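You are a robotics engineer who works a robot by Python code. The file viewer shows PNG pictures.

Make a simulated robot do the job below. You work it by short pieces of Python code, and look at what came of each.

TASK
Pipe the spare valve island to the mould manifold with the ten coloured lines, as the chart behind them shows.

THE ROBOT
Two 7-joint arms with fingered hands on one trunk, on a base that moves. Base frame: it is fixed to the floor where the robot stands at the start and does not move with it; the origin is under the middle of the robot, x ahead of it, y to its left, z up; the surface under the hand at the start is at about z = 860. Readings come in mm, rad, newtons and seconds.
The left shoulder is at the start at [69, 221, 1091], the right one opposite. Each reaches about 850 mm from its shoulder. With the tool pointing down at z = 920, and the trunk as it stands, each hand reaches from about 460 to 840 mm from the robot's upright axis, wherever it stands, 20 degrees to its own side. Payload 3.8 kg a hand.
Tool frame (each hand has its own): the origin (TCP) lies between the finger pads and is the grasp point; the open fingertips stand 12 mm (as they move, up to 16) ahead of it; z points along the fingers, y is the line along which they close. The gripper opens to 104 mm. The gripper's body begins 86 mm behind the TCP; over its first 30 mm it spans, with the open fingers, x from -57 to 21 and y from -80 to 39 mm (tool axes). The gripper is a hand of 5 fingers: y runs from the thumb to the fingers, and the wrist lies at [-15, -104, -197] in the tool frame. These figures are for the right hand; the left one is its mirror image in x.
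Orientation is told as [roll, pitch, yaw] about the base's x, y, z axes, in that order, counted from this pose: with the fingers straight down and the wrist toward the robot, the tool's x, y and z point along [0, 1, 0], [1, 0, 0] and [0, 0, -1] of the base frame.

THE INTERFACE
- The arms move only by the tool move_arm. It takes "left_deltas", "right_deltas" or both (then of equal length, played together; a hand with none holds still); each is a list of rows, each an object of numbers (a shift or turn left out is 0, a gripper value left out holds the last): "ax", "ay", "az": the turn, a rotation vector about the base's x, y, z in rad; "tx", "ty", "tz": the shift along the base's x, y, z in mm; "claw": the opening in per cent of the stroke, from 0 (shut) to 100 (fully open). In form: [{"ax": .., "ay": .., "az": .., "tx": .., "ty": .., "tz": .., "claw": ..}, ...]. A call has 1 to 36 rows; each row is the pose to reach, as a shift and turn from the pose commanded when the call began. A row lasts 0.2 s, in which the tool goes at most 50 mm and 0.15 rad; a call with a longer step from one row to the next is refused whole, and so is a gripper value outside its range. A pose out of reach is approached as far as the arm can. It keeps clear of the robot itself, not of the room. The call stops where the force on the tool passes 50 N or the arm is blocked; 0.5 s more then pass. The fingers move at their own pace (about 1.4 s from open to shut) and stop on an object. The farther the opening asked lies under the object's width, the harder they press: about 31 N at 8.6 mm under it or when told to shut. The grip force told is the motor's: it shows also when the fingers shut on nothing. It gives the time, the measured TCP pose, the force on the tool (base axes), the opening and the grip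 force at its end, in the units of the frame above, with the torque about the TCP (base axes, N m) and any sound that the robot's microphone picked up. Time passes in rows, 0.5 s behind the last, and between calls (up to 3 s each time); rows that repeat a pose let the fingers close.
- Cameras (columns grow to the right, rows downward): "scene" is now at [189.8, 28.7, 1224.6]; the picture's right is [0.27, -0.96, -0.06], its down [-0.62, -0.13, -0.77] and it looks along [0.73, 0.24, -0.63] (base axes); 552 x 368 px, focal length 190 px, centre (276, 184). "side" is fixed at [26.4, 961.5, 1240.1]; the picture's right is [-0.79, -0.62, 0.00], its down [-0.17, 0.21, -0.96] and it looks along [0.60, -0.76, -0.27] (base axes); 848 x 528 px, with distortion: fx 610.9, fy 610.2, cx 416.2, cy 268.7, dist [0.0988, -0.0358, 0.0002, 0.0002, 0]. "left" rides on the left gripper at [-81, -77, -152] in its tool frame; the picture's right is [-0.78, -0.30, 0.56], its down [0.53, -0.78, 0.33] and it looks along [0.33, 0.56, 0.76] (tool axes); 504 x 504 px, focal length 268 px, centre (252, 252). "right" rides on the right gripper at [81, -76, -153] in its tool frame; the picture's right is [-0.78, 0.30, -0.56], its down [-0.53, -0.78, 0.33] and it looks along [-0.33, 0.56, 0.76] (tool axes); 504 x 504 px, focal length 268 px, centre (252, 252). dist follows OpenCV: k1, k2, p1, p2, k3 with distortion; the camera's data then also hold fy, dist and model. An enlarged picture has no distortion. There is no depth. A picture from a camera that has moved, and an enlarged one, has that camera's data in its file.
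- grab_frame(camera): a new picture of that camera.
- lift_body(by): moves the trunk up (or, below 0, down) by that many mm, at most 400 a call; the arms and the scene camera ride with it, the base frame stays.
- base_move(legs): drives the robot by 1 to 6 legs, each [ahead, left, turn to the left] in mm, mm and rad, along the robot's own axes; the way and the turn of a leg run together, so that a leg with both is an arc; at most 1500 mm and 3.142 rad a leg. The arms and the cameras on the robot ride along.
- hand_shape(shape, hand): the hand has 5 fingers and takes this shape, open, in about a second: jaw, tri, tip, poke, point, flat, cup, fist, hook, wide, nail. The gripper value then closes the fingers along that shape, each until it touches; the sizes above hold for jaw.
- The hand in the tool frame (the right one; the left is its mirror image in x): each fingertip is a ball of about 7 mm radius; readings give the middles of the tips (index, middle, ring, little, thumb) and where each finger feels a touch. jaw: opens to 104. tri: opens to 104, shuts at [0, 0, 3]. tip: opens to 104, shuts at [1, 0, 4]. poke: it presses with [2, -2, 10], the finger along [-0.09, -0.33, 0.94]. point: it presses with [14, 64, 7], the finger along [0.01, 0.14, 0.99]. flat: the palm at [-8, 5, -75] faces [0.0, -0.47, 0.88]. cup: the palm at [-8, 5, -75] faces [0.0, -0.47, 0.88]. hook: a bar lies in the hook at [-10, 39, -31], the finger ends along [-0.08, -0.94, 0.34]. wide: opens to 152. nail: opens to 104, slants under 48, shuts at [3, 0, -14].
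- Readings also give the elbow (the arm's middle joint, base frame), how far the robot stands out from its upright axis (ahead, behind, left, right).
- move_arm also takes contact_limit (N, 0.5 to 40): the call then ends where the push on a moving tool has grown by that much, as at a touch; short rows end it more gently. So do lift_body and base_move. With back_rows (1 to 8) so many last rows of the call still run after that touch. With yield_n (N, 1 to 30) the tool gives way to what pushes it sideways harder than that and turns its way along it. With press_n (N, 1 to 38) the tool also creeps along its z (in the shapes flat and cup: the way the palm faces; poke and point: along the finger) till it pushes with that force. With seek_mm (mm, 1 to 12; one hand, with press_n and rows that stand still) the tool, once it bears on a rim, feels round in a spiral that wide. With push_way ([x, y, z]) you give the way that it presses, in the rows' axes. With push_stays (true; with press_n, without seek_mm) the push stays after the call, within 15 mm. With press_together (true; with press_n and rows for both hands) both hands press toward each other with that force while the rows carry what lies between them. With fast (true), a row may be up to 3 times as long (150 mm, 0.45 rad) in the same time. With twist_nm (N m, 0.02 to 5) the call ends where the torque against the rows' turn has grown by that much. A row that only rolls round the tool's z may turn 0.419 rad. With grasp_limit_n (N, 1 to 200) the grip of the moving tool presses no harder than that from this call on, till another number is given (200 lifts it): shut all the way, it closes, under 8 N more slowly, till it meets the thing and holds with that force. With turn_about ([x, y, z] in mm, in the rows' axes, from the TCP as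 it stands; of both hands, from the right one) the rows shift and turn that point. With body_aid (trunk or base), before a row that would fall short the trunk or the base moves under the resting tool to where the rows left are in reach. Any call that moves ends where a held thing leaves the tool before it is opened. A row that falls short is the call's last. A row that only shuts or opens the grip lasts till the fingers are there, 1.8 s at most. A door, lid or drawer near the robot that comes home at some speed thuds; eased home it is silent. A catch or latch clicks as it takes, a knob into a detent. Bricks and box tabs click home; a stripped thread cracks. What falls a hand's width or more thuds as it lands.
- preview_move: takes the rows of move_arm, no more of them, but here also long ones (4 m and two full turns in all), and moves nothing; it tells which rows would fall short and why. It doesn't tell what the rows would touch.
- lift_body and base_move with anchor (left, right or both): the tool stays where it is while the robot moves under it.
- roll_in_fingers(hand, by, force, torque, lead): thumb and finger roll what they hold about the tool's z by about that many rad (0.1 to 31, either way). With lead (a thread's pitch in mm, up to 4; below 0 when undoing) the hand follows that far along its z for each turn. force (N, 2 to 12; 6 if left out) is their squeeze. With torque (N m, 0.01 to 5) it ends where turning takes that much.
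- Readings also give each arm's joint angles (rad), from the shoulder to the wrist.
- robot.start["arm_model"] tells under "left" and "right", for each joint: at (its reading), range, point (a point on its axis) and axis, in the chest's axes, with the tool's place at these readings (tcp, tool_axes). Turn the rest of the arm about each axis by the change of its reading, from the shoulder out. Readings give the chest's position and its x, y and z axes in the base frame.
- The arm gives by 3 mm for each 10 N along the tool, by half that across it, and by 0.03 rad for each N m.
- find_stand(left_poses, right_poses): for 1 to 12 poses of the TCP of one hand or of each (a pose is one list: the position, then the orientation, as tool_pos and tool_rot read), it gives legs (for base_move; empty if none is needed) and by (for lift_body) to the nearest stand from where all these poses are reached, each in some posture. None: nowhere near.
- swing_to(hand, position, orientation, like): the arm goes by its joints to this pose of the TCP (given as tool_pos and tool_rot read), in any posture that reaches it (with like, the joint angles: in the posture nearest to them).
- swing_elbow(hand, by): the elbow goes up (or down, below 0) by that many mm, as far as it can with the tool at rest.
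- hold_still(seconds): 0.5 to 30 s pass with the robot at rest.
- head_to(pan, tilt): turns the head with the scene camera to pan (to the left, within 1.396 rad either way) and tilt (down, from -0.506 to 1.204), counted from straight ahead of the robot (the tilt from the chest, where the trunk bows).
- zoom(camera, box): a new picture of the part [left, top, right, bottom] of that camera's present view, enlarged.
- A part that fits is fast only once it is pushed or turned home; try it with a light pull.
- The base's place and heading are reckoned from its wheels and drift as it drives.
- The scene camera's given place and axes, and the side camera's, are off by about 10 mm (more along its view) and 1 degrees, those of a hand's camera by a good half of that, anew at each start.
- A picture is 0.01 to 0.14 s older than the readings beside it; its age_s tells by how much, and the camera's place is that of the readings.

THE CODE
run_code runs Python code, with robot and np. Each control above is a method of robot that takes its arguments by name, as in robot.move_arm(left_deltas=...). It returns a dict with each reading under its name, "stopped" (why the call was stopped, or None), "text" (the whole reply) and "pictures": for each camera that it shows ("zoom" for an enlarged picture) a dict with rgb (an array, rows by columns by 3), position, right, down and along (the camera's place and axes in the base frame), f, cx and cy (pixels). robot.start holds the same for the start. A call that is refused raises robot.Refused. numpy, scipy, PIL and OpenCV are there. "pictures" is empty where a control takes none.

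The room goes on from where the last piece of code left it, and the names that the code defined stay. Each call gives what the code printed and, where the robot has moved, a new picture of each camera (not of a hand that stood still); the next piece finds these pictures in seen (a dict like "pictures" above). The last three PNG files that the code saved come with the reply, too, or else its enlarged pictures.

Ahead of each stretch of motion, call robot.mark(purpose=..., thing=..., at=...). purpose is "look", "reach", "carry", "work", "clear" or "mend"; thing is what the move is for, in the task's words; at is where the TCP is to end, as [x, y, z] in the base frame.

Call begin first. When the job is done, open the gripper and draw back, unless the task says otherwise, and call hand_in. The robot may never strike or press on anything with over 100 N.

Request:
begin()

```text
The code runs in /workdir/runs/start0.
time: 0.0
left_tool_pos: [381.3, 317.2, 1258.0]
left_tool_rot: [0.0, -0.002, 0.0]
left_wrist_force: [-0.5, 0.0, -0.4]
left_moment: [-0.02, 0.01, 0.01]
left_grip_width: 103.8
left_gripper_force: 0.0
left_shape: jaw
left_fingertips: [[-5.0, 58.2, 2.5], [10.5, 59.1, 4.2], [28.4, 59.6, 0.0], [43.1, 56.6, -18.6], [-0.5, -58.7, 2.0]]
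left_joint angles: [0.476, 2.119, 0.578, 1.792, 2.094, -1.587, 0.483]
left_elbow: [48.2, 462.1, 1257.7]
right_tool_pos: [492.5, -31.3, 1195.8]
right_tool_rot: [0.0, 0.0, 0.002]
right_wrist_force: [-1.4, -0.6, -0.8]
right_moment: [-0.04, -0.01, 0.03]
right_grip_width: 103.6
right_gripper_force: 0.1
right_shape: jaw
right_fingertips: [[5.8, 57.6, 3.1], [-11.0, 58.9, 3.8], [-27.8, 58.9, -0.5], [-43.0, 56.6, -18.8], [-0.3, -58.9, 1.8]]
right_joint angles: [2.152, 0.394, -1.091, 1.609, -1.826, 1.941, -2.035]
right_elbow: [322.1, -308.8, 1205.9]
trunk travel left (down, up): [-175.0, 281.0]
robot x, y, heading: [1.2, 4.3, 0.003]
stands out: [569.0, 316.0, 540.0, 384.0]
chest position: [29.8, -0.2, 1099.9]
chest axes: [[0.9785, 0.0, -0.2061], [0.0, 1.0, -0.0001], [0.2061, 0.0001, 0.9785]]
head pan, tilt: [0.278, 0.489]
at 0 s; pictures: scene, right, left, side
```

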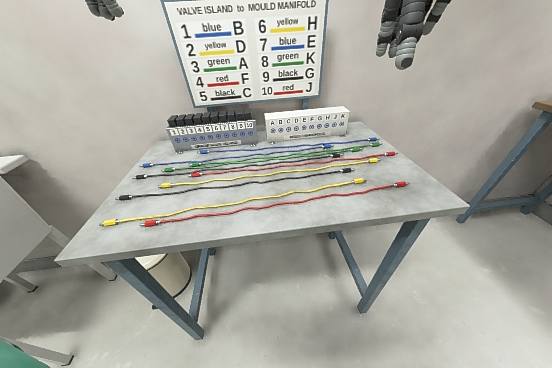

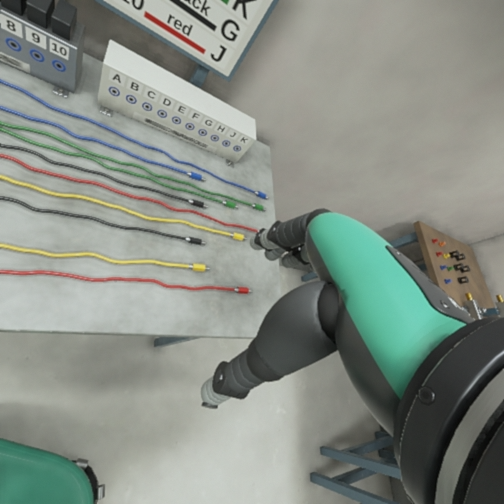

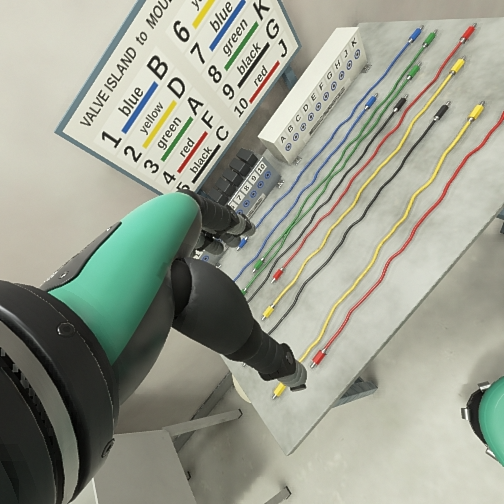

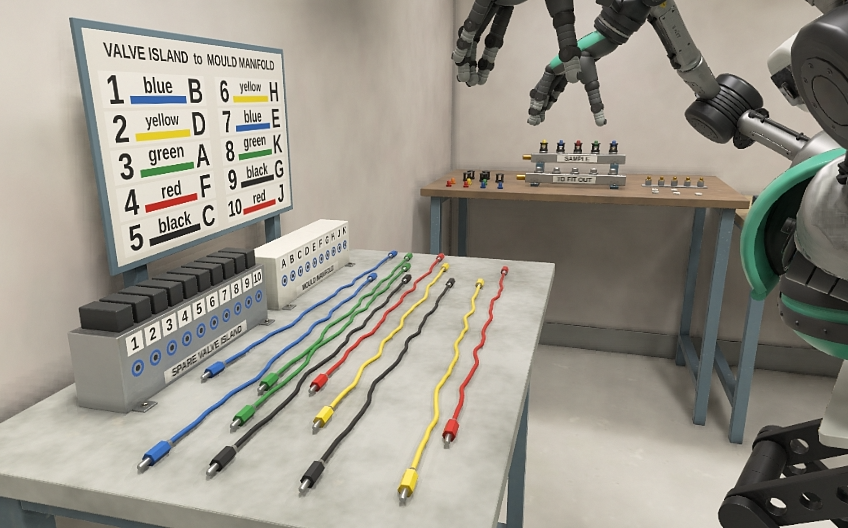

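```python
import numpy as np, cv2, json
from PIL import Image
print(robot.start.keys())
for k,v in robot.start['pictures'].items():
    print(k,{a:(b if a!='rgb' else b.shape) for a,b in v.items()})
print(robot.start['arm_model'])
z1=robot.zoom(camera='scene',box=[150,0,370,150])
z2=robot.zoom(camera='side',box=[50,210,370,430])
z3=robot.zoom(camera='side',box=[120,340,480,528])
print(z1['text'])
print({a:(b if a!='rgb' else b.shape) for a,b in z1['pictures']['zoom'].items()})
```

```text
dict_keys(['stopped', 'text', 'time', 'left_tool_pos', 'left_tool_rot', 'left_wrist_force', 'left_moment', 'left_grip_width', 'left_gripper_force', 'left_shape', 'left_fingertips', 'left_joint angles', 'left_elbow', 'right_tool_pos', 'right_tool_rot', 'right_wrist_force', 'right_moment', 'right_grip_width', 'right_gripper_force', 'right_shape', 'right_fingertips', 'right_joint angles', 'right_elbow', 'trunk travel left (down, up)', 'robot x, y, heading', 'stands out', 'chest position', 'chest axes', 'head pan, tilt', 'pictures', 'arm_model'])
scene {'position': array([ 189.8,   28.7, 1224.6]), 'right': array([ 0.268 , -0.9618, -0.0564]), 'down': array([-0.6237, -0.1286, -0.771 ]), 'along': array([ 0.7343,  0.2418, -0.6343]), 'f': 190.3, 'cx': 276.0, 'cy': 184.0, 'age_s': 0.11, 'rgb': (368, 552, 3)}
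right {'position': array([ 415.1,   51.4, 1348.4]), 'right': array([ 0.294 , -0.7762,  0.5577]), 'down': array([-0.7781, -0.5333, -0.3322]), 'along': array([ 0.5552, -0.3363, -0.7607]), 'f': 267.9, 'cx': 252.0, 'cy': 252.0, 'age_s': 0.105, 'rgb': (504, 504, 3)}
left {'position': array([ 306.8,  235.8, 1411.7]), 'right': array([-0.2977, -0.7757, -0.5565]), 'down': array([-0.7772,  0.5354, -0.3307]), 'along': array([ 0.5545,  0.3341, -0.7622]), 'f': 267.9, 'cx': 252.0, 'cy': 252.0, 'age_s': 0.099, 'rgb': (504, 504, 3)}
side {'position': array([  26.4,  961.5, 1240.1]), 'right': array([-0.7861, -0.6181,  0.    ]), 'down': array([-0.1672,  0.2126, -0.9627]), 'along': array([ 0.5951, -0.7568, -0.2705]), 'f': 610.9, 'cx': 416.2, 'cy': 268.7, 'fy': 610.2, 'dist': array([ 0.0988, -0.0358,  0.0002,  0.0002,  0.    ]), 'model': 'radial', 'age_s': 0.082, 'rgb': (528, 848, 3)}
{'left': {'at': [0.47613, 2.11935, 0.57805, 1.79176, 2.09509, -1.58668, 0.48363], 'range': [[-1.15192, 2.96706], [-0.40143, 2.56563], [-2.56563, 2.56563], [0.03491, 2.51327], [-2.86234, 2.86234], [-2.00713, 2.00713], [-3.00197, 3.00197]], 'point': [[39.7, 152.0, 0.2], [39.7, 221.0, 0.2], [18.7, 295.8, 40.8], [-14.5, 461.8, 159.2], [41.9, 435.7, 248.8], [169.0, 332.0, 399.9], [210.5, 332.0, 363.7]], 'axis': [[0.0, -1.0, -0.0001], [0.8886, 0.0, 0.4586], [0.2391, -0.8533, -0.4634], [0.8133, 0.4367, -0.3845], [-0.57, 0.465, -0.6774], [-0.3057, -0.8853, -0.3504], [-0.7535, 0.0, 0.6574]], 'slides': [False, False, False, False, False, False, False], 'tcp': [311.9, 317.0, 228.4], 'tool_axes': [[0.0, 1.0, 0.0], [0.9785, 0.0, 0.2062], [0.2062, 0.0, -0.9785]]}, 'right': {'at': [2.15129, 0.39427, -1.09153, 1.60972, -1.82527, 1.94098, -2.03505], 'range': [[-1.15192, 2.96706], [-0.40143, 2.56563], [-2.56563, 2.56563], [0.03491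, 2.51327], [-2.86234, 2.86234], [-2.00713, 2.00713], [-3.00197, 3.00197]], 'point': [[39.7, -152.2, 0.2], [39.7, -221.2, 0.2], [107.3, -254.8, 44.6], [266.0, -309.1, 165.1], [289.1, -232.1, 238.7], [289.5, -46.2, 361.9], [331.0, -46.2, 325.7]], 'axis': [[0.0, -1.0, -0.0001], [0.5487, 0.0001, -0.836], [0.7719, -0.3842, 0.5066], [-0.6349, -0.4258, 0.6446], [0.0019, 0.8335, 0.5525], [-0.5879, 0.4479, -0.6737], [0.7535, 0.0001, -0.6575]], 'slides': [False, False, False, False, False, False, False], 'tcp': [432.4, -31.2, 190.4], 'tool_axes': [[0.0, 1.0, 0.0001], [0.9785, 0.0, 0.2061], [0.2061, 0.0001, -0.9785]]}}
2.45 times; it has an f, cx and cy of its own
{'position': array([ 189.8,   28.7, 1224.6]), 'right': array([ 0.268 , -0.9618, -0.0564]), 'down': array([-0.6237, -0.1286, -0.771 ]), 'along': array([ 0.7343,  0.2418, -0.6343]), 'f': 466.9, 'cx': 315.3, 'cy': 451.4, 'age_s': 0.11, 'rgb': (368, 552, 3)}
at 0 s; pictures: 002_zoom.png, 003_zoom.png, 004_zoom.png
```

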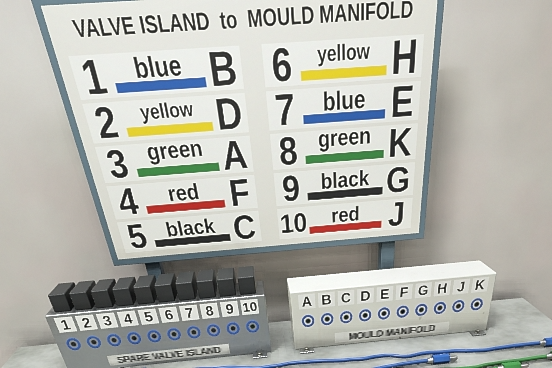

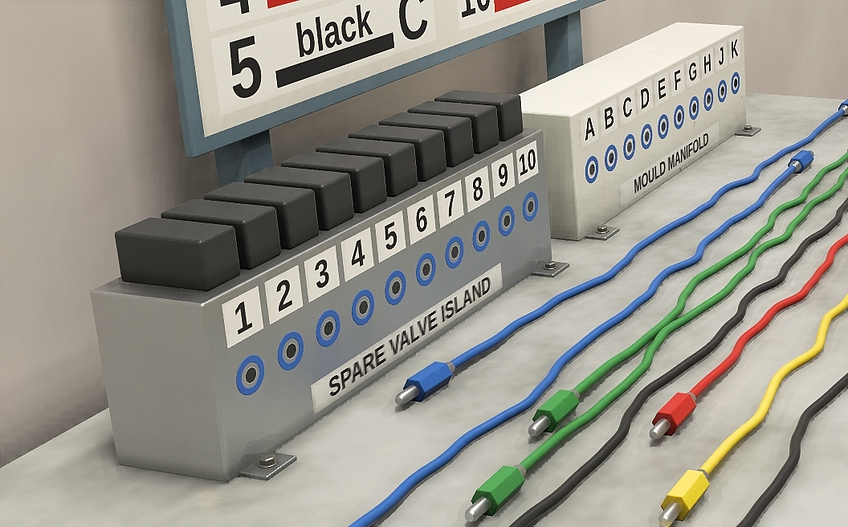

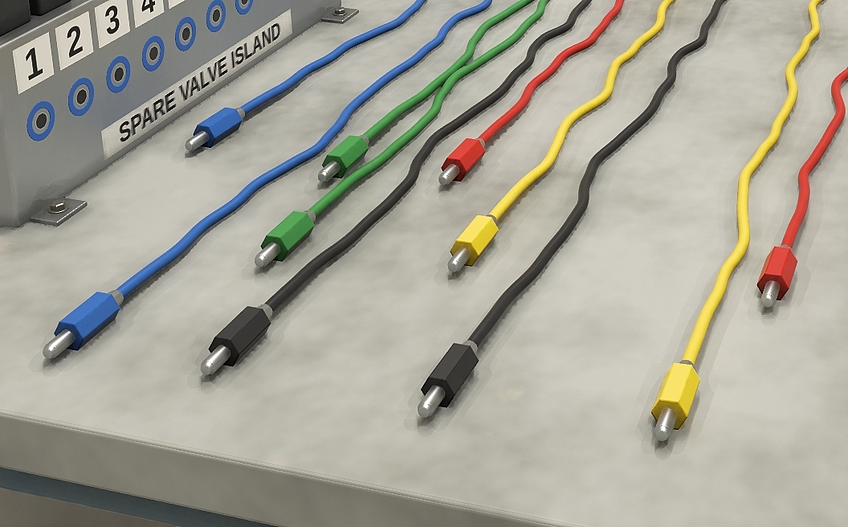

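```python
import os
def cam_of(p):
    return {k:v for k,v in p.items() if k!='rgb'}
def ray(c,u,v):
    x=(u-c['cx'])/c['f']; y=(v-c['cy'])/c.get('fy',c['f'])
    if 'dist' in c and c['dist'] is not None:
        K=np.array([[c['f'],0,c['cx']],[0,c['fy'],c['cy']],[0,0,1]])
        x,y=cv2.undistortPoints(np.array([[[u,v]]],float),K,np.array(c['dist']))[0,0]
    d=x*c['right']+y*c['down']+c['along']
    return d/np.linalg.norm(d)
def proj(c,P):
    P=np.asarray(P,float); d=P-c['position']
    z=d@c['along']; x=d@c['right']/z; y=d@c['down']/z
    if 'dist' in c and c['dist'] is not None:
        k=c['dist']; r2=x*x+y*y; s=1+k[0]*r2+k[1]*r2*r2
        x,y=x*s+2*k[2]*x*y+k[3]*(r2+2*x*x), y*s+k[2]*(r2+2*y*y)+2*k[3]*x*y
    return np.stack([c['cx']+c['f']*x,c['cy']+c.get('fy',c['f'])*y],-1)
def onz(c,u,v,z):
    d=ray(c,u,v); t=(z-c['position'][2])/d[2]; return c['position']+t*d
def tri(obs):
    A=np.zeros((3,3));b=np.zeros(3)
    for c,u,v in obs:
        d=ray(c,u,v);M=np.eye(3)-np.outer(d,d);A+=M;b+=M@c['position']
    return np.linalg.solve(A,b)
def zm(camera,box):
    return robot.zoom(camera=camera,box=[float(b) for b in box])['pictures']['zoom']
def save(img,name,scale=1):
    im=Image.fromarray(np.asarray(img).astype(np.uint8))
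    if scale!=1: im=im.resize((int(im.width*scale),int(im.height*scale)),Image.LANCZOS)
    im.save(name)
Z={}
Z['scV']=zm('scene',[165,105,265,160])
Z['scM']=zm('scene',[258,95,358,155])
Z['scAll']=zm('scene',[90,95,420,245])
save(Z['scV']['rgb'],'a.png',2);save(Z['scM']['rgb'],'b.png',2);save(Z['scAll']['rgb'],'c.png',2)
for k in Z: print(k,cam_of(Z[k]))
```

```text
scV {'position': array([ 189.8,   28.7, 1224.6]), 'right': array([ 0.268 , -0.9618, -0.0564]), 'down': array([-0.6237, -0.1286, -0.771 ]), 'along': array([ 0.7343,  0.2418, -0.6343]), 'f': 1050.4, 'cx': 612.7, 'cy': 468.3, 'age_s': 0.11}
scM {'position': array([ 189.8,   28.7, 1224.6]), 'right': array([ 0.268 , -0.9618, -0.0564]), 'down': array([-0.6237, -0.1286, -0.771 ]), 'along': array([ 0.7343,  0.2418, -0.6343]), 'f': 1050.4, 'cx': 99.4, 'cy': 509.7, 'age_s': 0.11}
scAll {'position': array([ 189.8,   28.7, 1224.6]), 'right': array([ 0.268 , -0.9618, -0.0564]), 'down': array([-0.6237, -0.1286, -0.771 ]), 'along': array([ 0.7343,  0.2418, -0.6343]), 'f': 318.3, 'cx': 311.1, 'cy': 207.4, 'age_s': 0.11}
at 0 s; pictures: a.png, b.png, c.png
```

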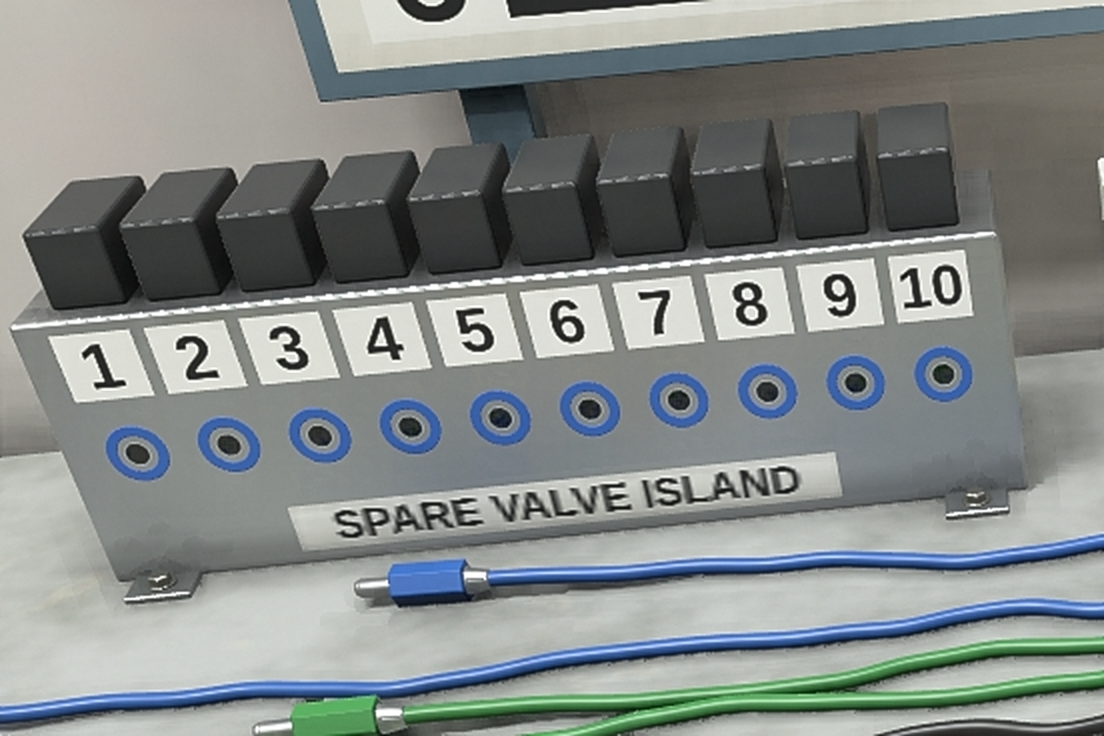

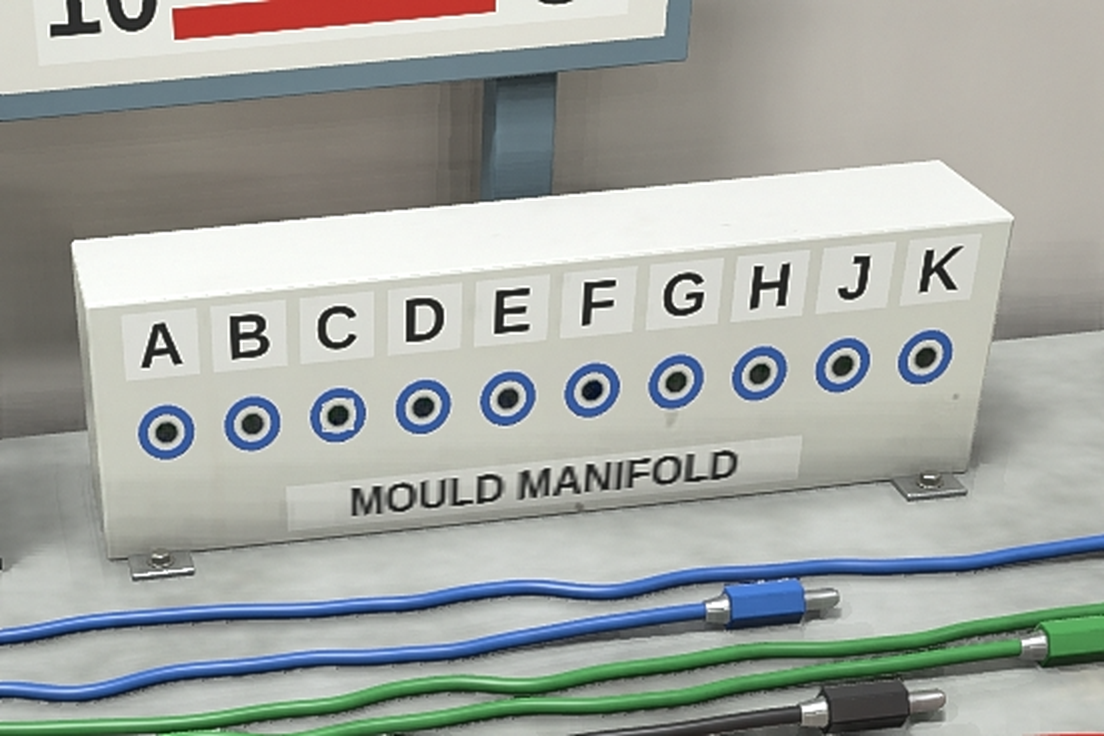

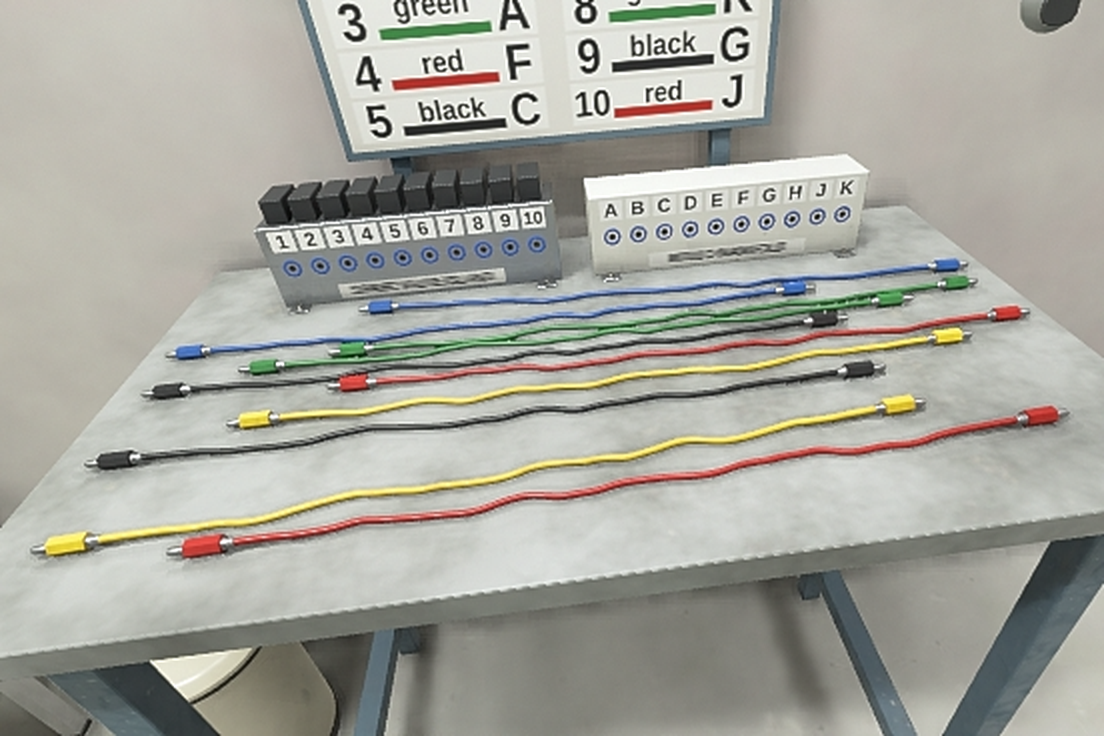

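```python
Z['sdV']=zm('side',[110,270,290,390])
Z['sdM']=zm('side',[245,215,387,303])
Z['rM']=zm('right',[95,50,255,190])
Z['rV']=zm('right',[0,15,95,110])
Z['lM']=zm('left',[260,35,380,165])
Z['lV']=zm('left',[195,150,290,265])
save(np.vstack([Z['sdV']['rgb'],Z['sdM']['rgb']]),'a.png')
save(np.hstack([Z['rV']['rgb'],Z['rM']['rgb']]),'b.png',1.5)
save(np.hstack([Z['lV']['rgb'],Z['lM']['rgb']]),'c.png',1.5)
for k in Z: print(k,Z[k]['rgb'].shape,Z[k]['f'])
```

```text
scV (368, 552, 3) 1050.4
scM (368, 552, 3) 1050.4
scAll (368, 552, 3) 318.3
sdV (527, 848, 3) 2698.6
sdM (527, 848, 3) 3658.0
rM (504, 504, 3) 843.9
rV (504, 504, 3) 1421.2
lM (504, 504, 3) 1038.6
lV (504, 504, 3) 1174.1
at 0 s; pictures: a.png, b.png, c.png
```

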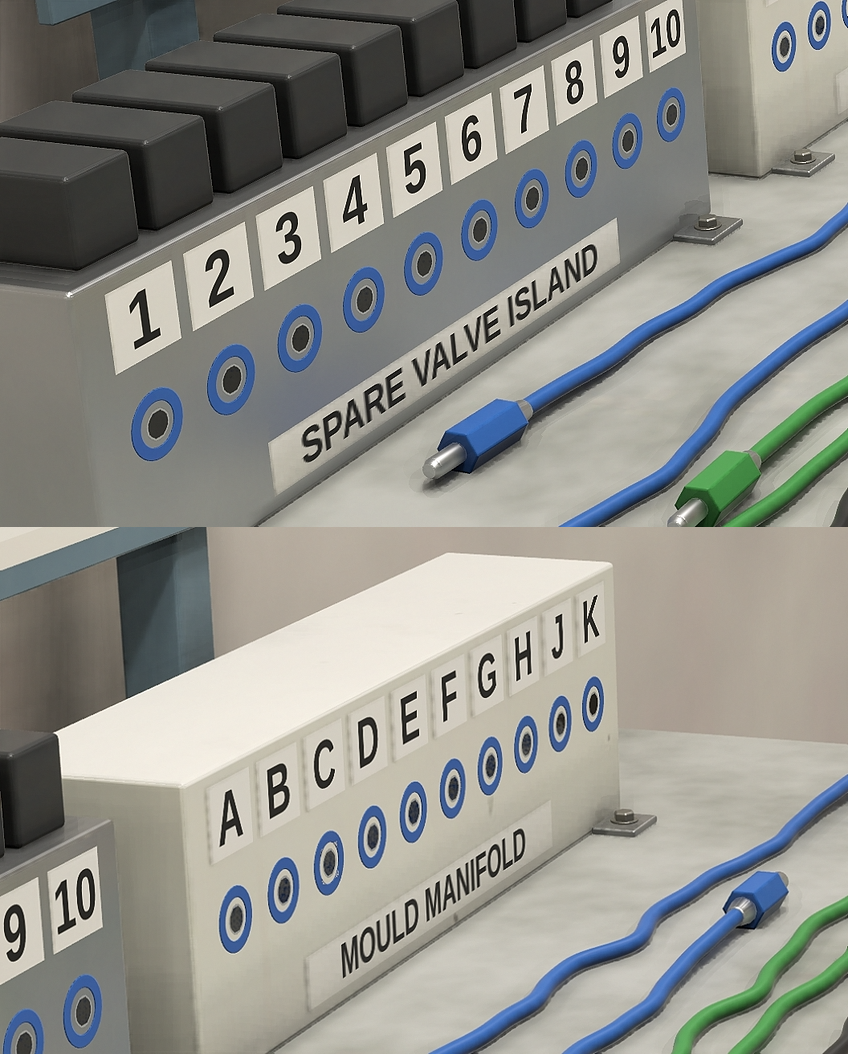

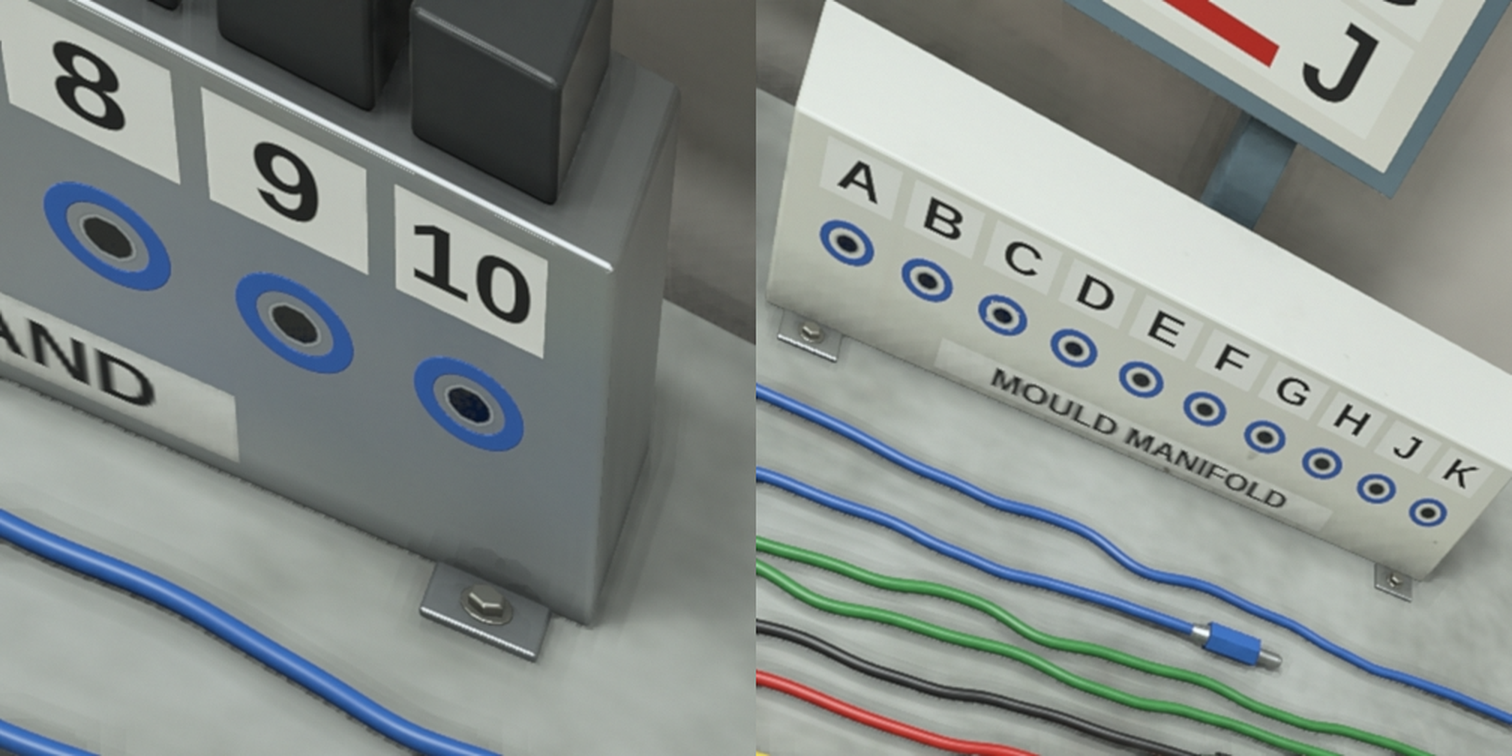

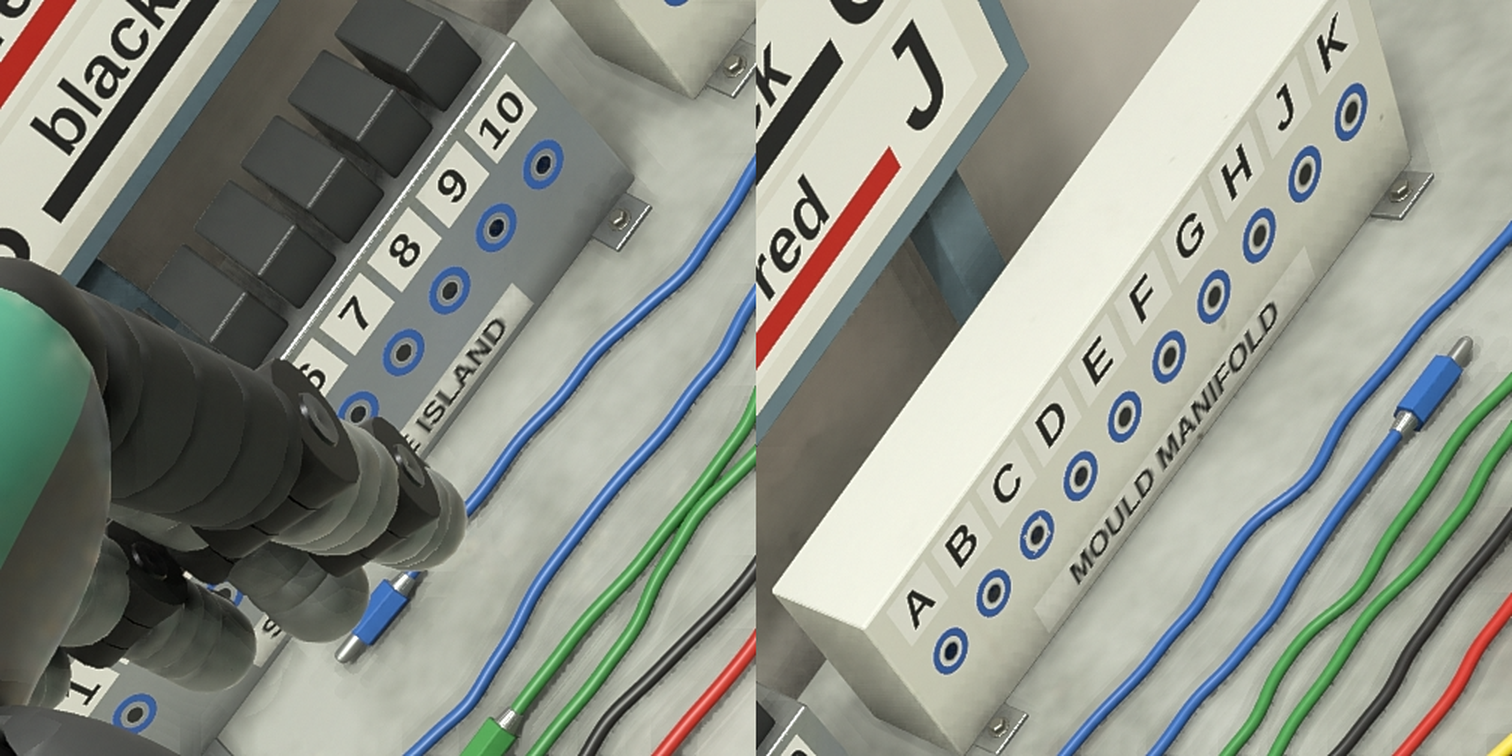

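```python
from scipy import ndimage as ndi
def blueness(rgb):
    a=rgb.astype(float)
    return (a[...,2]-a[...,0])/(a.sum(-1)/3+20)
def rings(rgb,thr=0.35,minA=40):
    m=(blueness(rgb)>thr).astype(np.uint8)
    lab,n=ndi.label(m)
    out=[]
    for i,s in enumerate(ndi.find_objects(lab)):
        mm=lab[s]==i+1
        f=ndi.binary_fill_holes(mm)
        if f.sum()<minA or (f.sum()-mm.sum())<0.12*f.sum(): continue
        if s[0].start==0 or s[1].start==0 or s[0].stop==m.shape[0] or s[1].stop==m.shape[1]: continue
        yy,xx=np.nonzero(f)
        out.append((xx.mean()+s[1].start+0.5,yy.mean()+s[0].start+0.5,f.sum()))
    return sorted(out)
RG={}
for k in ['scV','scM','sdV','sdM','rM','rV','lM','lV']:
    RG[k]=rings(Z[k]['rgb'])
    print(k,[tuple(np.round(r,1).tolist()) for r in RG[k]])
```

```text
scV [(68.9, 226.7, 667.0), (114.5, 222.3, 658.0), (160.0, 217.7, 658.0), (205.3, 213.3, 652.0), (250.2, 208.9, 656.0), (294.9, 204.5, 645.0), (339.5, 200.0, 634.0), (383.8, 195.6, 635.0), (427.8, 191.3, 629.0), (471.7, 187.0, 631.0)]
scM [(83.3, 216.1, 578.0), (126.3, 211.9, 573.0), (169.0, 207.6, 573.0), (211.6, 203.4, 564.0), (253.9, 199.2, 559.0), (296.1, 195.0, 557.0), (338.0, 191.0, 546.0), (379.8, 186.8, 550.0), (421.3, 182.7, 550.0), (462.7, 178.7, 542.0)]
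sdV [(157.1, 424.0, 2910.0), (231.1, 379.6, 2612.0), (299.8, 338.2, 2336.0), (363.8, 299.7, 2105.0), (423.5, 263.7, 1903.0), (479.4, 230.0, 1729.0), (531.8, 198.4, 1575.0), (581.1, 168.9, 1438.0), (627.3, 141.0, 1309.0), (671.1, 114.7, 1198.0), (783.9, 46.7, 923.0), (819.2, 25.5, 845.0)]
sdM [(82.6, 484.1, 2217.0), (235.5, 392.2, 1703.0), (283.4, 363.4, 1573.0), (328.9, 336.0, 1458.0), (372.1, 310.0, 1349.0), (413.3, 285.0, 1255.0), (452.6, 261.5, 1164.0), (490.1, 238.9, 1085.0), (526.0, 217.3, 1003.0), (560.2, 196.6, 945.0), (592.9, 177.0, 899.0)]
rM [(60.6, 162.0, 762.0), (114.1, 186.8, 692.0), (164.6, 210.1, 623.0), (212.0, 232.3, 575.0), (256.9, 253.0, 524.0), (299.2, 272.6, 486.0), (339.3, 291.4, 441.0), (377.5, 309.0, 404.0), (413.6, 325.7, 376.0), (448.1, 341.8, 344.0)]
rV [(71.5, 157.4, 3867.0), (196.3, 215.2, 3491.0), (312.5, 269.1, 3146.0)]
lM [(129.8, 433.9, 515.0), (158.4, 395.4, 526.0), (187.2, 356.7, 531.0), (216.3, 317.4, 536.0), (245.8, 277.8, 546.0), (275.4, 238.0, 552.0), (305.4, 197.6, 561.0), (335.5, 157.0, 564.0), (365.8, 116.1, 575.0), (396.6, 74.8, 581.0)]
lV [(269.0, 234.9, 660.0), (299.7, 193.6, 665.0), (330.7, 151.8, 673.0), (362.1, 109.6, 684.0)]
at 0 s; pictures: none, as the robot has not moved
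```

```python
Z['scL1']=zm('scene',[128,135,228,195])
Z['scL2']=zm('scene',[92,175,192,235])
Z['scR1']=zm('scene',[312,125,412,195])
Z['scR2']=zm('scene',[325,150,425,210])
save(np.vstack([Z['scL1']['rgb'],Z['scL2']['rgb']]),'a.png',2)
save(np.vstack([Z['scR1']['rgb'],Z['scR2']['rgb']]),'b.png',2)
Z['rR']=zm('right',[160,160,300,300])
Z['lR']=zm('left',[355,10,504,160])
save(np.hstack([Z['rR']['rgb'],Z['lR']['rgb']]),'c.png',1.5)
```

```text
at 0 s; pictures: a.png, b.png, c.png
```

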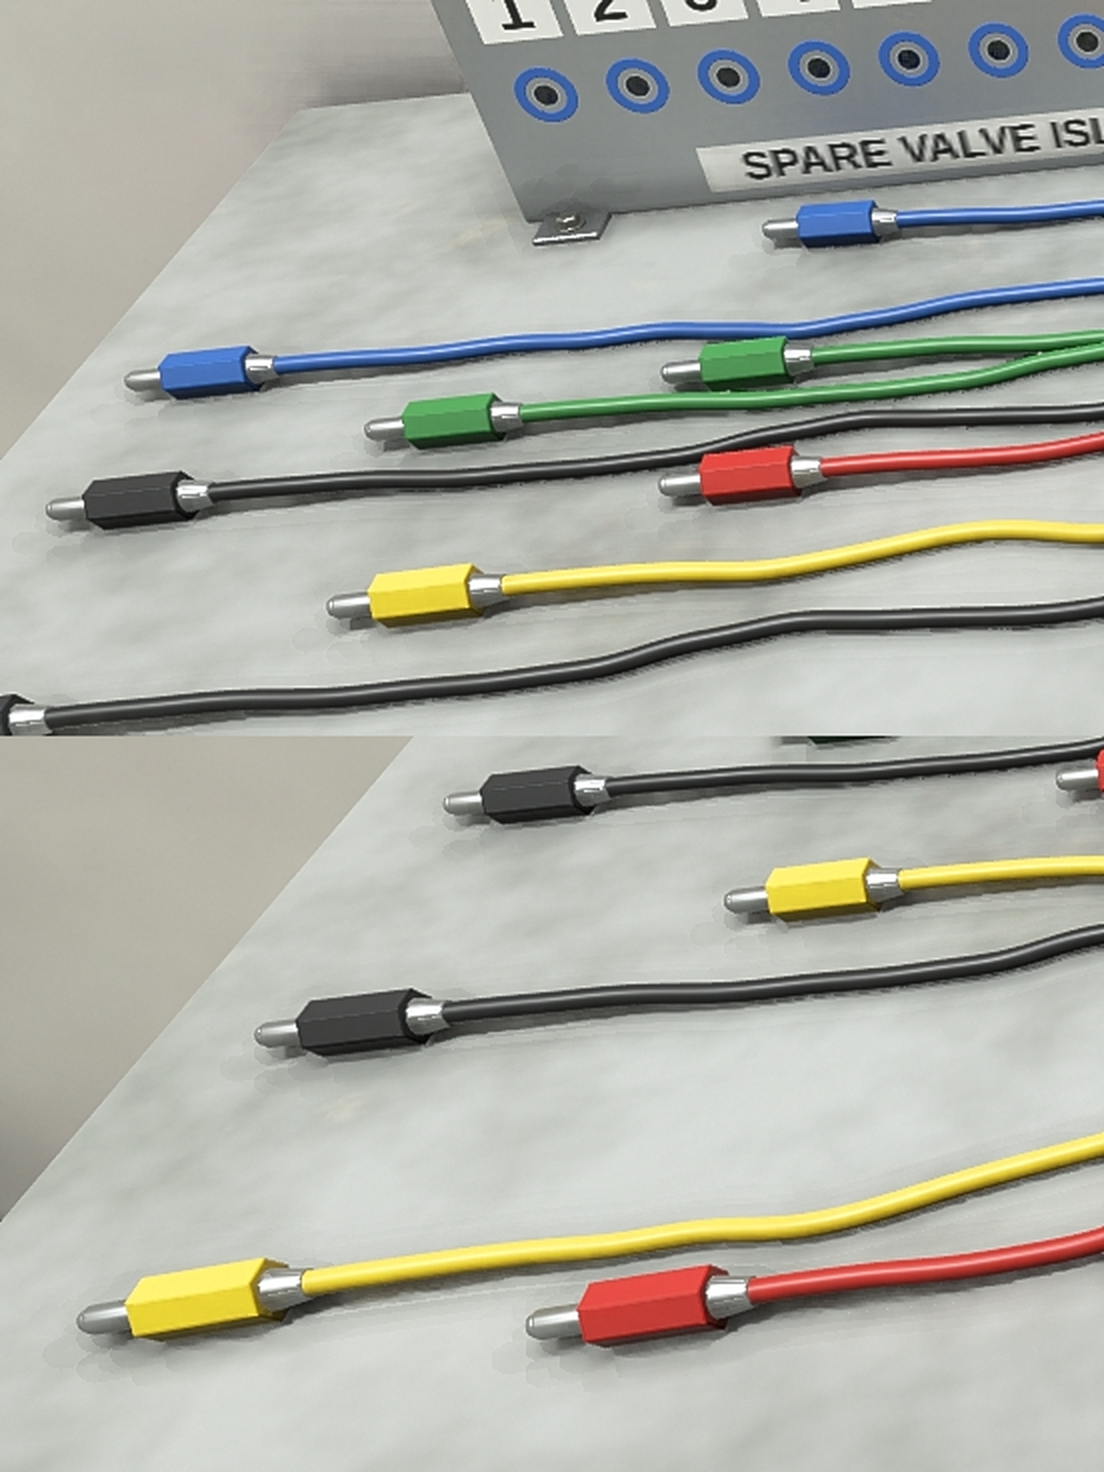

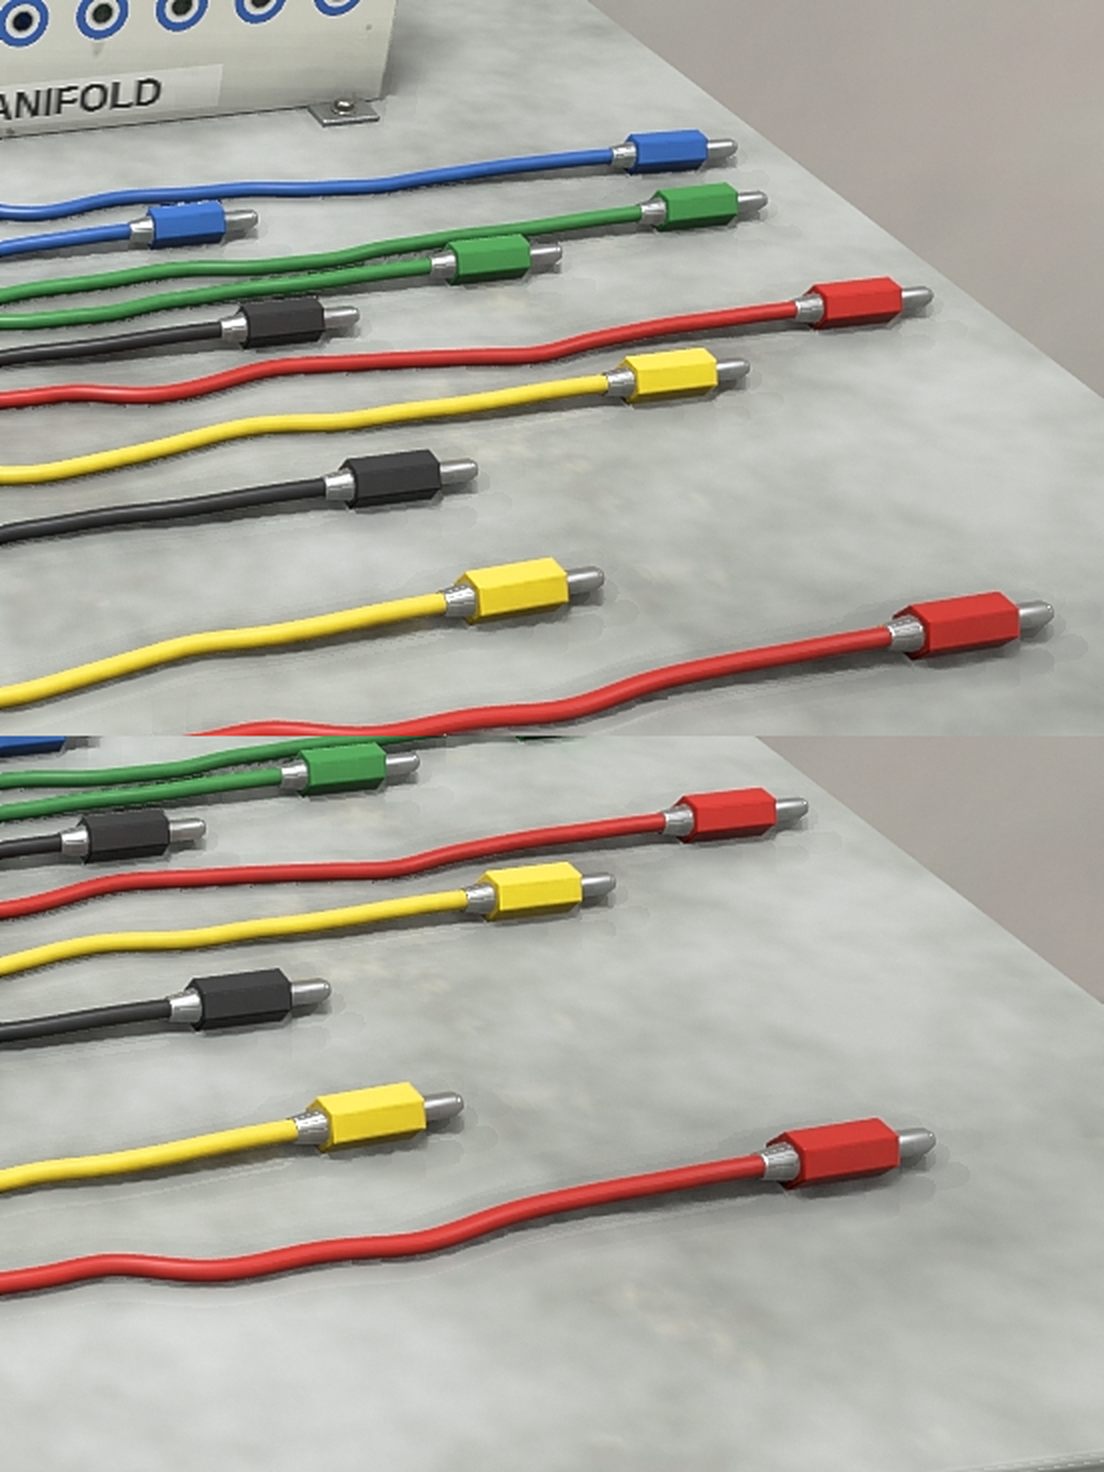

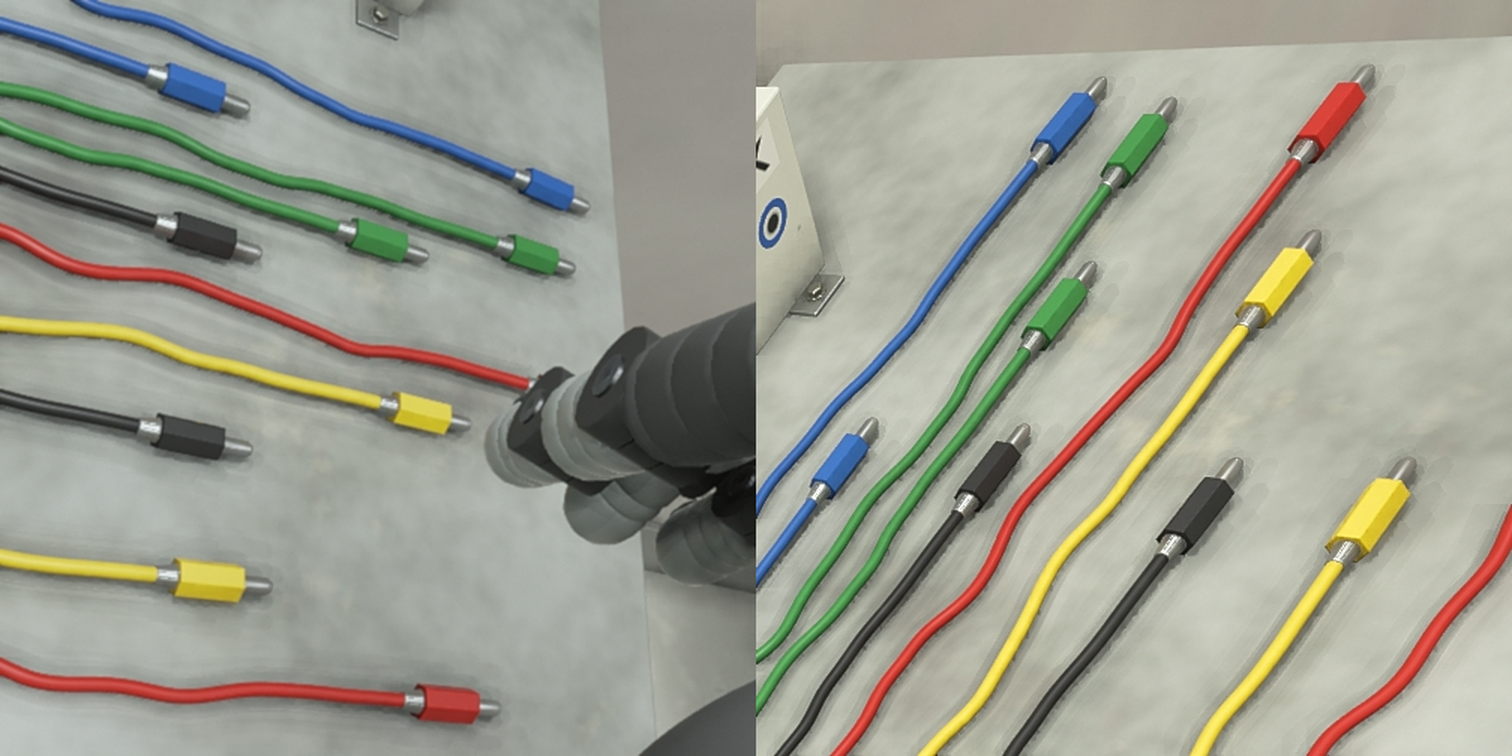

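```python
from scipy.spatial.transform import Rotation as Rot
from scipy.optimize import least_squares
COL=['blue','blue','green','green','black','red','yellow','black','yellow','red']
def cmask(rgb,col):
    a=rgb.astype(float); r,g,b=a[...,0],a[...,1],a[...,2]; m=a.mean(-1)+15
    if col=='blue': return (b-r)/m>0.35
    if col=='green': return ((g-r)/m>0.22)&((g-b)/m>0.15)
    if col=='red': return (r-g)/m>0.5
    if col=='yellow': return ((g-b)/m>0.3)&((r-b)/m>0.35)&((r-g)/m<0.4)
    if col=='black': return (a.max(-1)<95)&((a.max(-1)-a.min(-1))<22)
S0={k:cam_of(v) for k,v in robot.start['pictures'].items()}
sc_px={(0,'L'):(204,152),(0,'R'):(373,139),(1,'L'):(146,165),(1,'R'):(327,146),(2,'L'):(196,164),(2,'R'):(377,145),(3,'L'):(169,170),(3,'R'):(357,150),(4,'L'):(141,177),(4,'R'):(336,155),(5,'L'):(196,174),(5,'R'):(391,154),(6,'L'):(167,185),(6,'R'):(373,161),(7,'L'):(124,197),(7,'R'):(347,170),(8,'L'):(110,222),(8,'R'):(359,181),(9,'L'):(151,223),(9,'R'):(402,184)}
for k,(u,v) in sc_px.items(): print(k,np.round(onz(S0['scene'],u,v,868)))
OBS=[] # (camname, cam, key, u, v)
def addrings(k,cam,names,idx=None):
    for n,r in zip(names,RG[k]):
        if n: OBS.append((cam,cam_of(Z[k]),n,r[0],r[1]))
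VN=[str(i) for i in range(1,11)]; MN=list('ABCDEFGHJK')
addrings('scV','scene',VN);addrings('scM','scene',MN);addrings('sdV','side',VN+['A','B']);addrings('sdM','side',['10']+MN)
addrings('rM','right',MN);addrings('rV','right',['8','9','10']);addrings('lM','left',MN);addrings('lV','left',['7','8','9','10'])
for n in VN+MN:
    o=[(c,u,v) for cn,c,k,u,v in OBS if k==n]
    print(n,len(o),np.round(tri(o),1))
```

```text
(0, 'L') [734. 492. 868.]
(0, 'R') [ 945. -133.  868.]
(1, 'L') [611. 655. 868.]
(1, 'R') [860.  36. 868.]
(2, 'L') [653. 473. 868.]
(2, 'R') [ 897. -142.  868.]
(3, 'L') [601. 546. 868.]
(3, 'R') [847. -70. 868.]
(4, 'L') [547. 614. 868.]
(4, 'R') [799.   1. 868.]
(5, 'L') [599. 437. 868.]
(5, 'R') [ 838. -179.  868.]
(6, 'L') [530. 495. 868.]
(6, 'R') [ 782. -117.  868.]
(7, 'L') [455. 585. 868.]
(7, 'R') [714. -35. 868.]
(8, 'L') [371. 538. 868.]
(8, 'R') [665. -68. 868.]
(9, 'L') [393. 429. 868.]
(9, 'R') [ 674. -181.  868.]
1 2 [748.9 609.7 904.1]
2 2 [760.9 579.6 904.3]
3 2 [772.9 549.6 904.5]
4 2 [784.9 519.6 904.6]
5 2 [796.8 489.6 904.8]
6 2 [808.8 459.7 905. ]
7 3 [822.4 426.9 904.1]
8 4 [827.6 397.1 904.3]
9 4 [839.3 367.6 904.6]
10 5 [852.8 338.9 905.6]
A 5 [886.4 254.1 906.6]
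B 5 [898.  224.8 906.9]
C 4 [907.9 194.8 906.4]
D 4 [919.5 165.5 906.7]
E 4 [931.1 136.3 907. ]
F 4 [942.7 107.2 907.2]
G 4 [954.2  78.1 907.5]
H 4 [965.8  49.  907.8]
J 4 [977.4  20.  908.1]
K 4 [988.9  -9.  908.3]
at 0 s; pictures: none, as the robot has not moved
```

```python
def body_centroid(p,col,uv,rad,openr):
    m=cmask(p['rgb'],col).astype(np.uint8)
    k=cv2.getStructuringElement(cv2.MORPH_ELLIPSE,(openr,openr))
    m=cv2.morphologyEx(m,cv2.MORPH_CLOSE,np.ones((3,3),np.uint8))
    mo=cv2.morphologyEx(m,cv2.MORPH_OPEN,k)
    lab,n=ndi.label(mo)
    if n==0: return None
    cs=np.array(ndi.center_of_mass(mo,lab,range(1,n+1)))[:,::-1]
    i=np.argmin(np.linalg.norm(cs-uv,axis=1))
    if np.linalg.norm(cs[i]-uv)>rad: return None
    reg=cv2.dilate((lab==i+1).astype(np.uint8),np.ones((5,5),np.uint8))&m
    pts=np.argwhere(reg)[:,::-1].astype(np.float32)
    h=cv2.convexHull(pts); M=cv2.moments(h)
    return np.array([M['m10']/M['m00']+.5,M['m01']/M['m00']+.5]),h[:,0,:]
def zoom_at(camera,c0,P,mag=6):
    uv=proj(c0,P); W,H={'scene':(552,368),'side':(848,528),'left':(504,504),'right':(504,504)}[camera]
    w,h=W/mag,H/mag
    if not(5<uv[0]<W-5 and 5<uv[1]<H-5): return None
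    l=min(max(uv[0]-w/2,0),W-w); t=min(max(uv[1]-h/2,0),H-h)
    return zm(camera,[l,t,l+w,t+h])
PL={k:onz(S0['scene'],u,v,866) for k,(u,v) in sc_px.items()}
PZ={}
for k,P in PL.items():
    for cam in ['scene','side','left','right']:
        p=zoom_at(cam,S0[cam],P,mag=6 if cam!='side' else 5)
        if p is not None: PZ[k,cam]=p
def sheet(ims,ncol,size=200):
    ims=list(ims)
    while len(ims)%ncol: ims.append(np.zeros_like(ims[0]))
    return np.vstack([np.hstack(ims[i:i+ncol]) for i in range(0,len(ims),ncol)])
def crop(p,uv,s):
    im=cv2.copyMakeBorder(p['rgb'],s,s,s,s,cv2.BORDER_CONSTANT)
    u,v=int(uv[0])+s,int(uv[1])+s
    return im[v-s//2:v+s//2,u-s//2:u+s//2].copy()
for cam,fn in [('side','a.png'),('left','b.png'),('right','c.png')]:
    ims=[]
    for k in PL:
        if (k,cam) in PZ:
            p=PZ[k,cam]; uv=proj(p,PL[k]); 
            im=crop(p,uv,300); cv2.circle(im,(150,150),4,(255,0,255),-1); cv2.putText(im,str(k),(5,25),0,0.8,(255,0,255),2); ims.append(im)
    save(sheet(ims,5),fn)
```

```text
at 0 s; pictures: a.png, b.png, c.png
```

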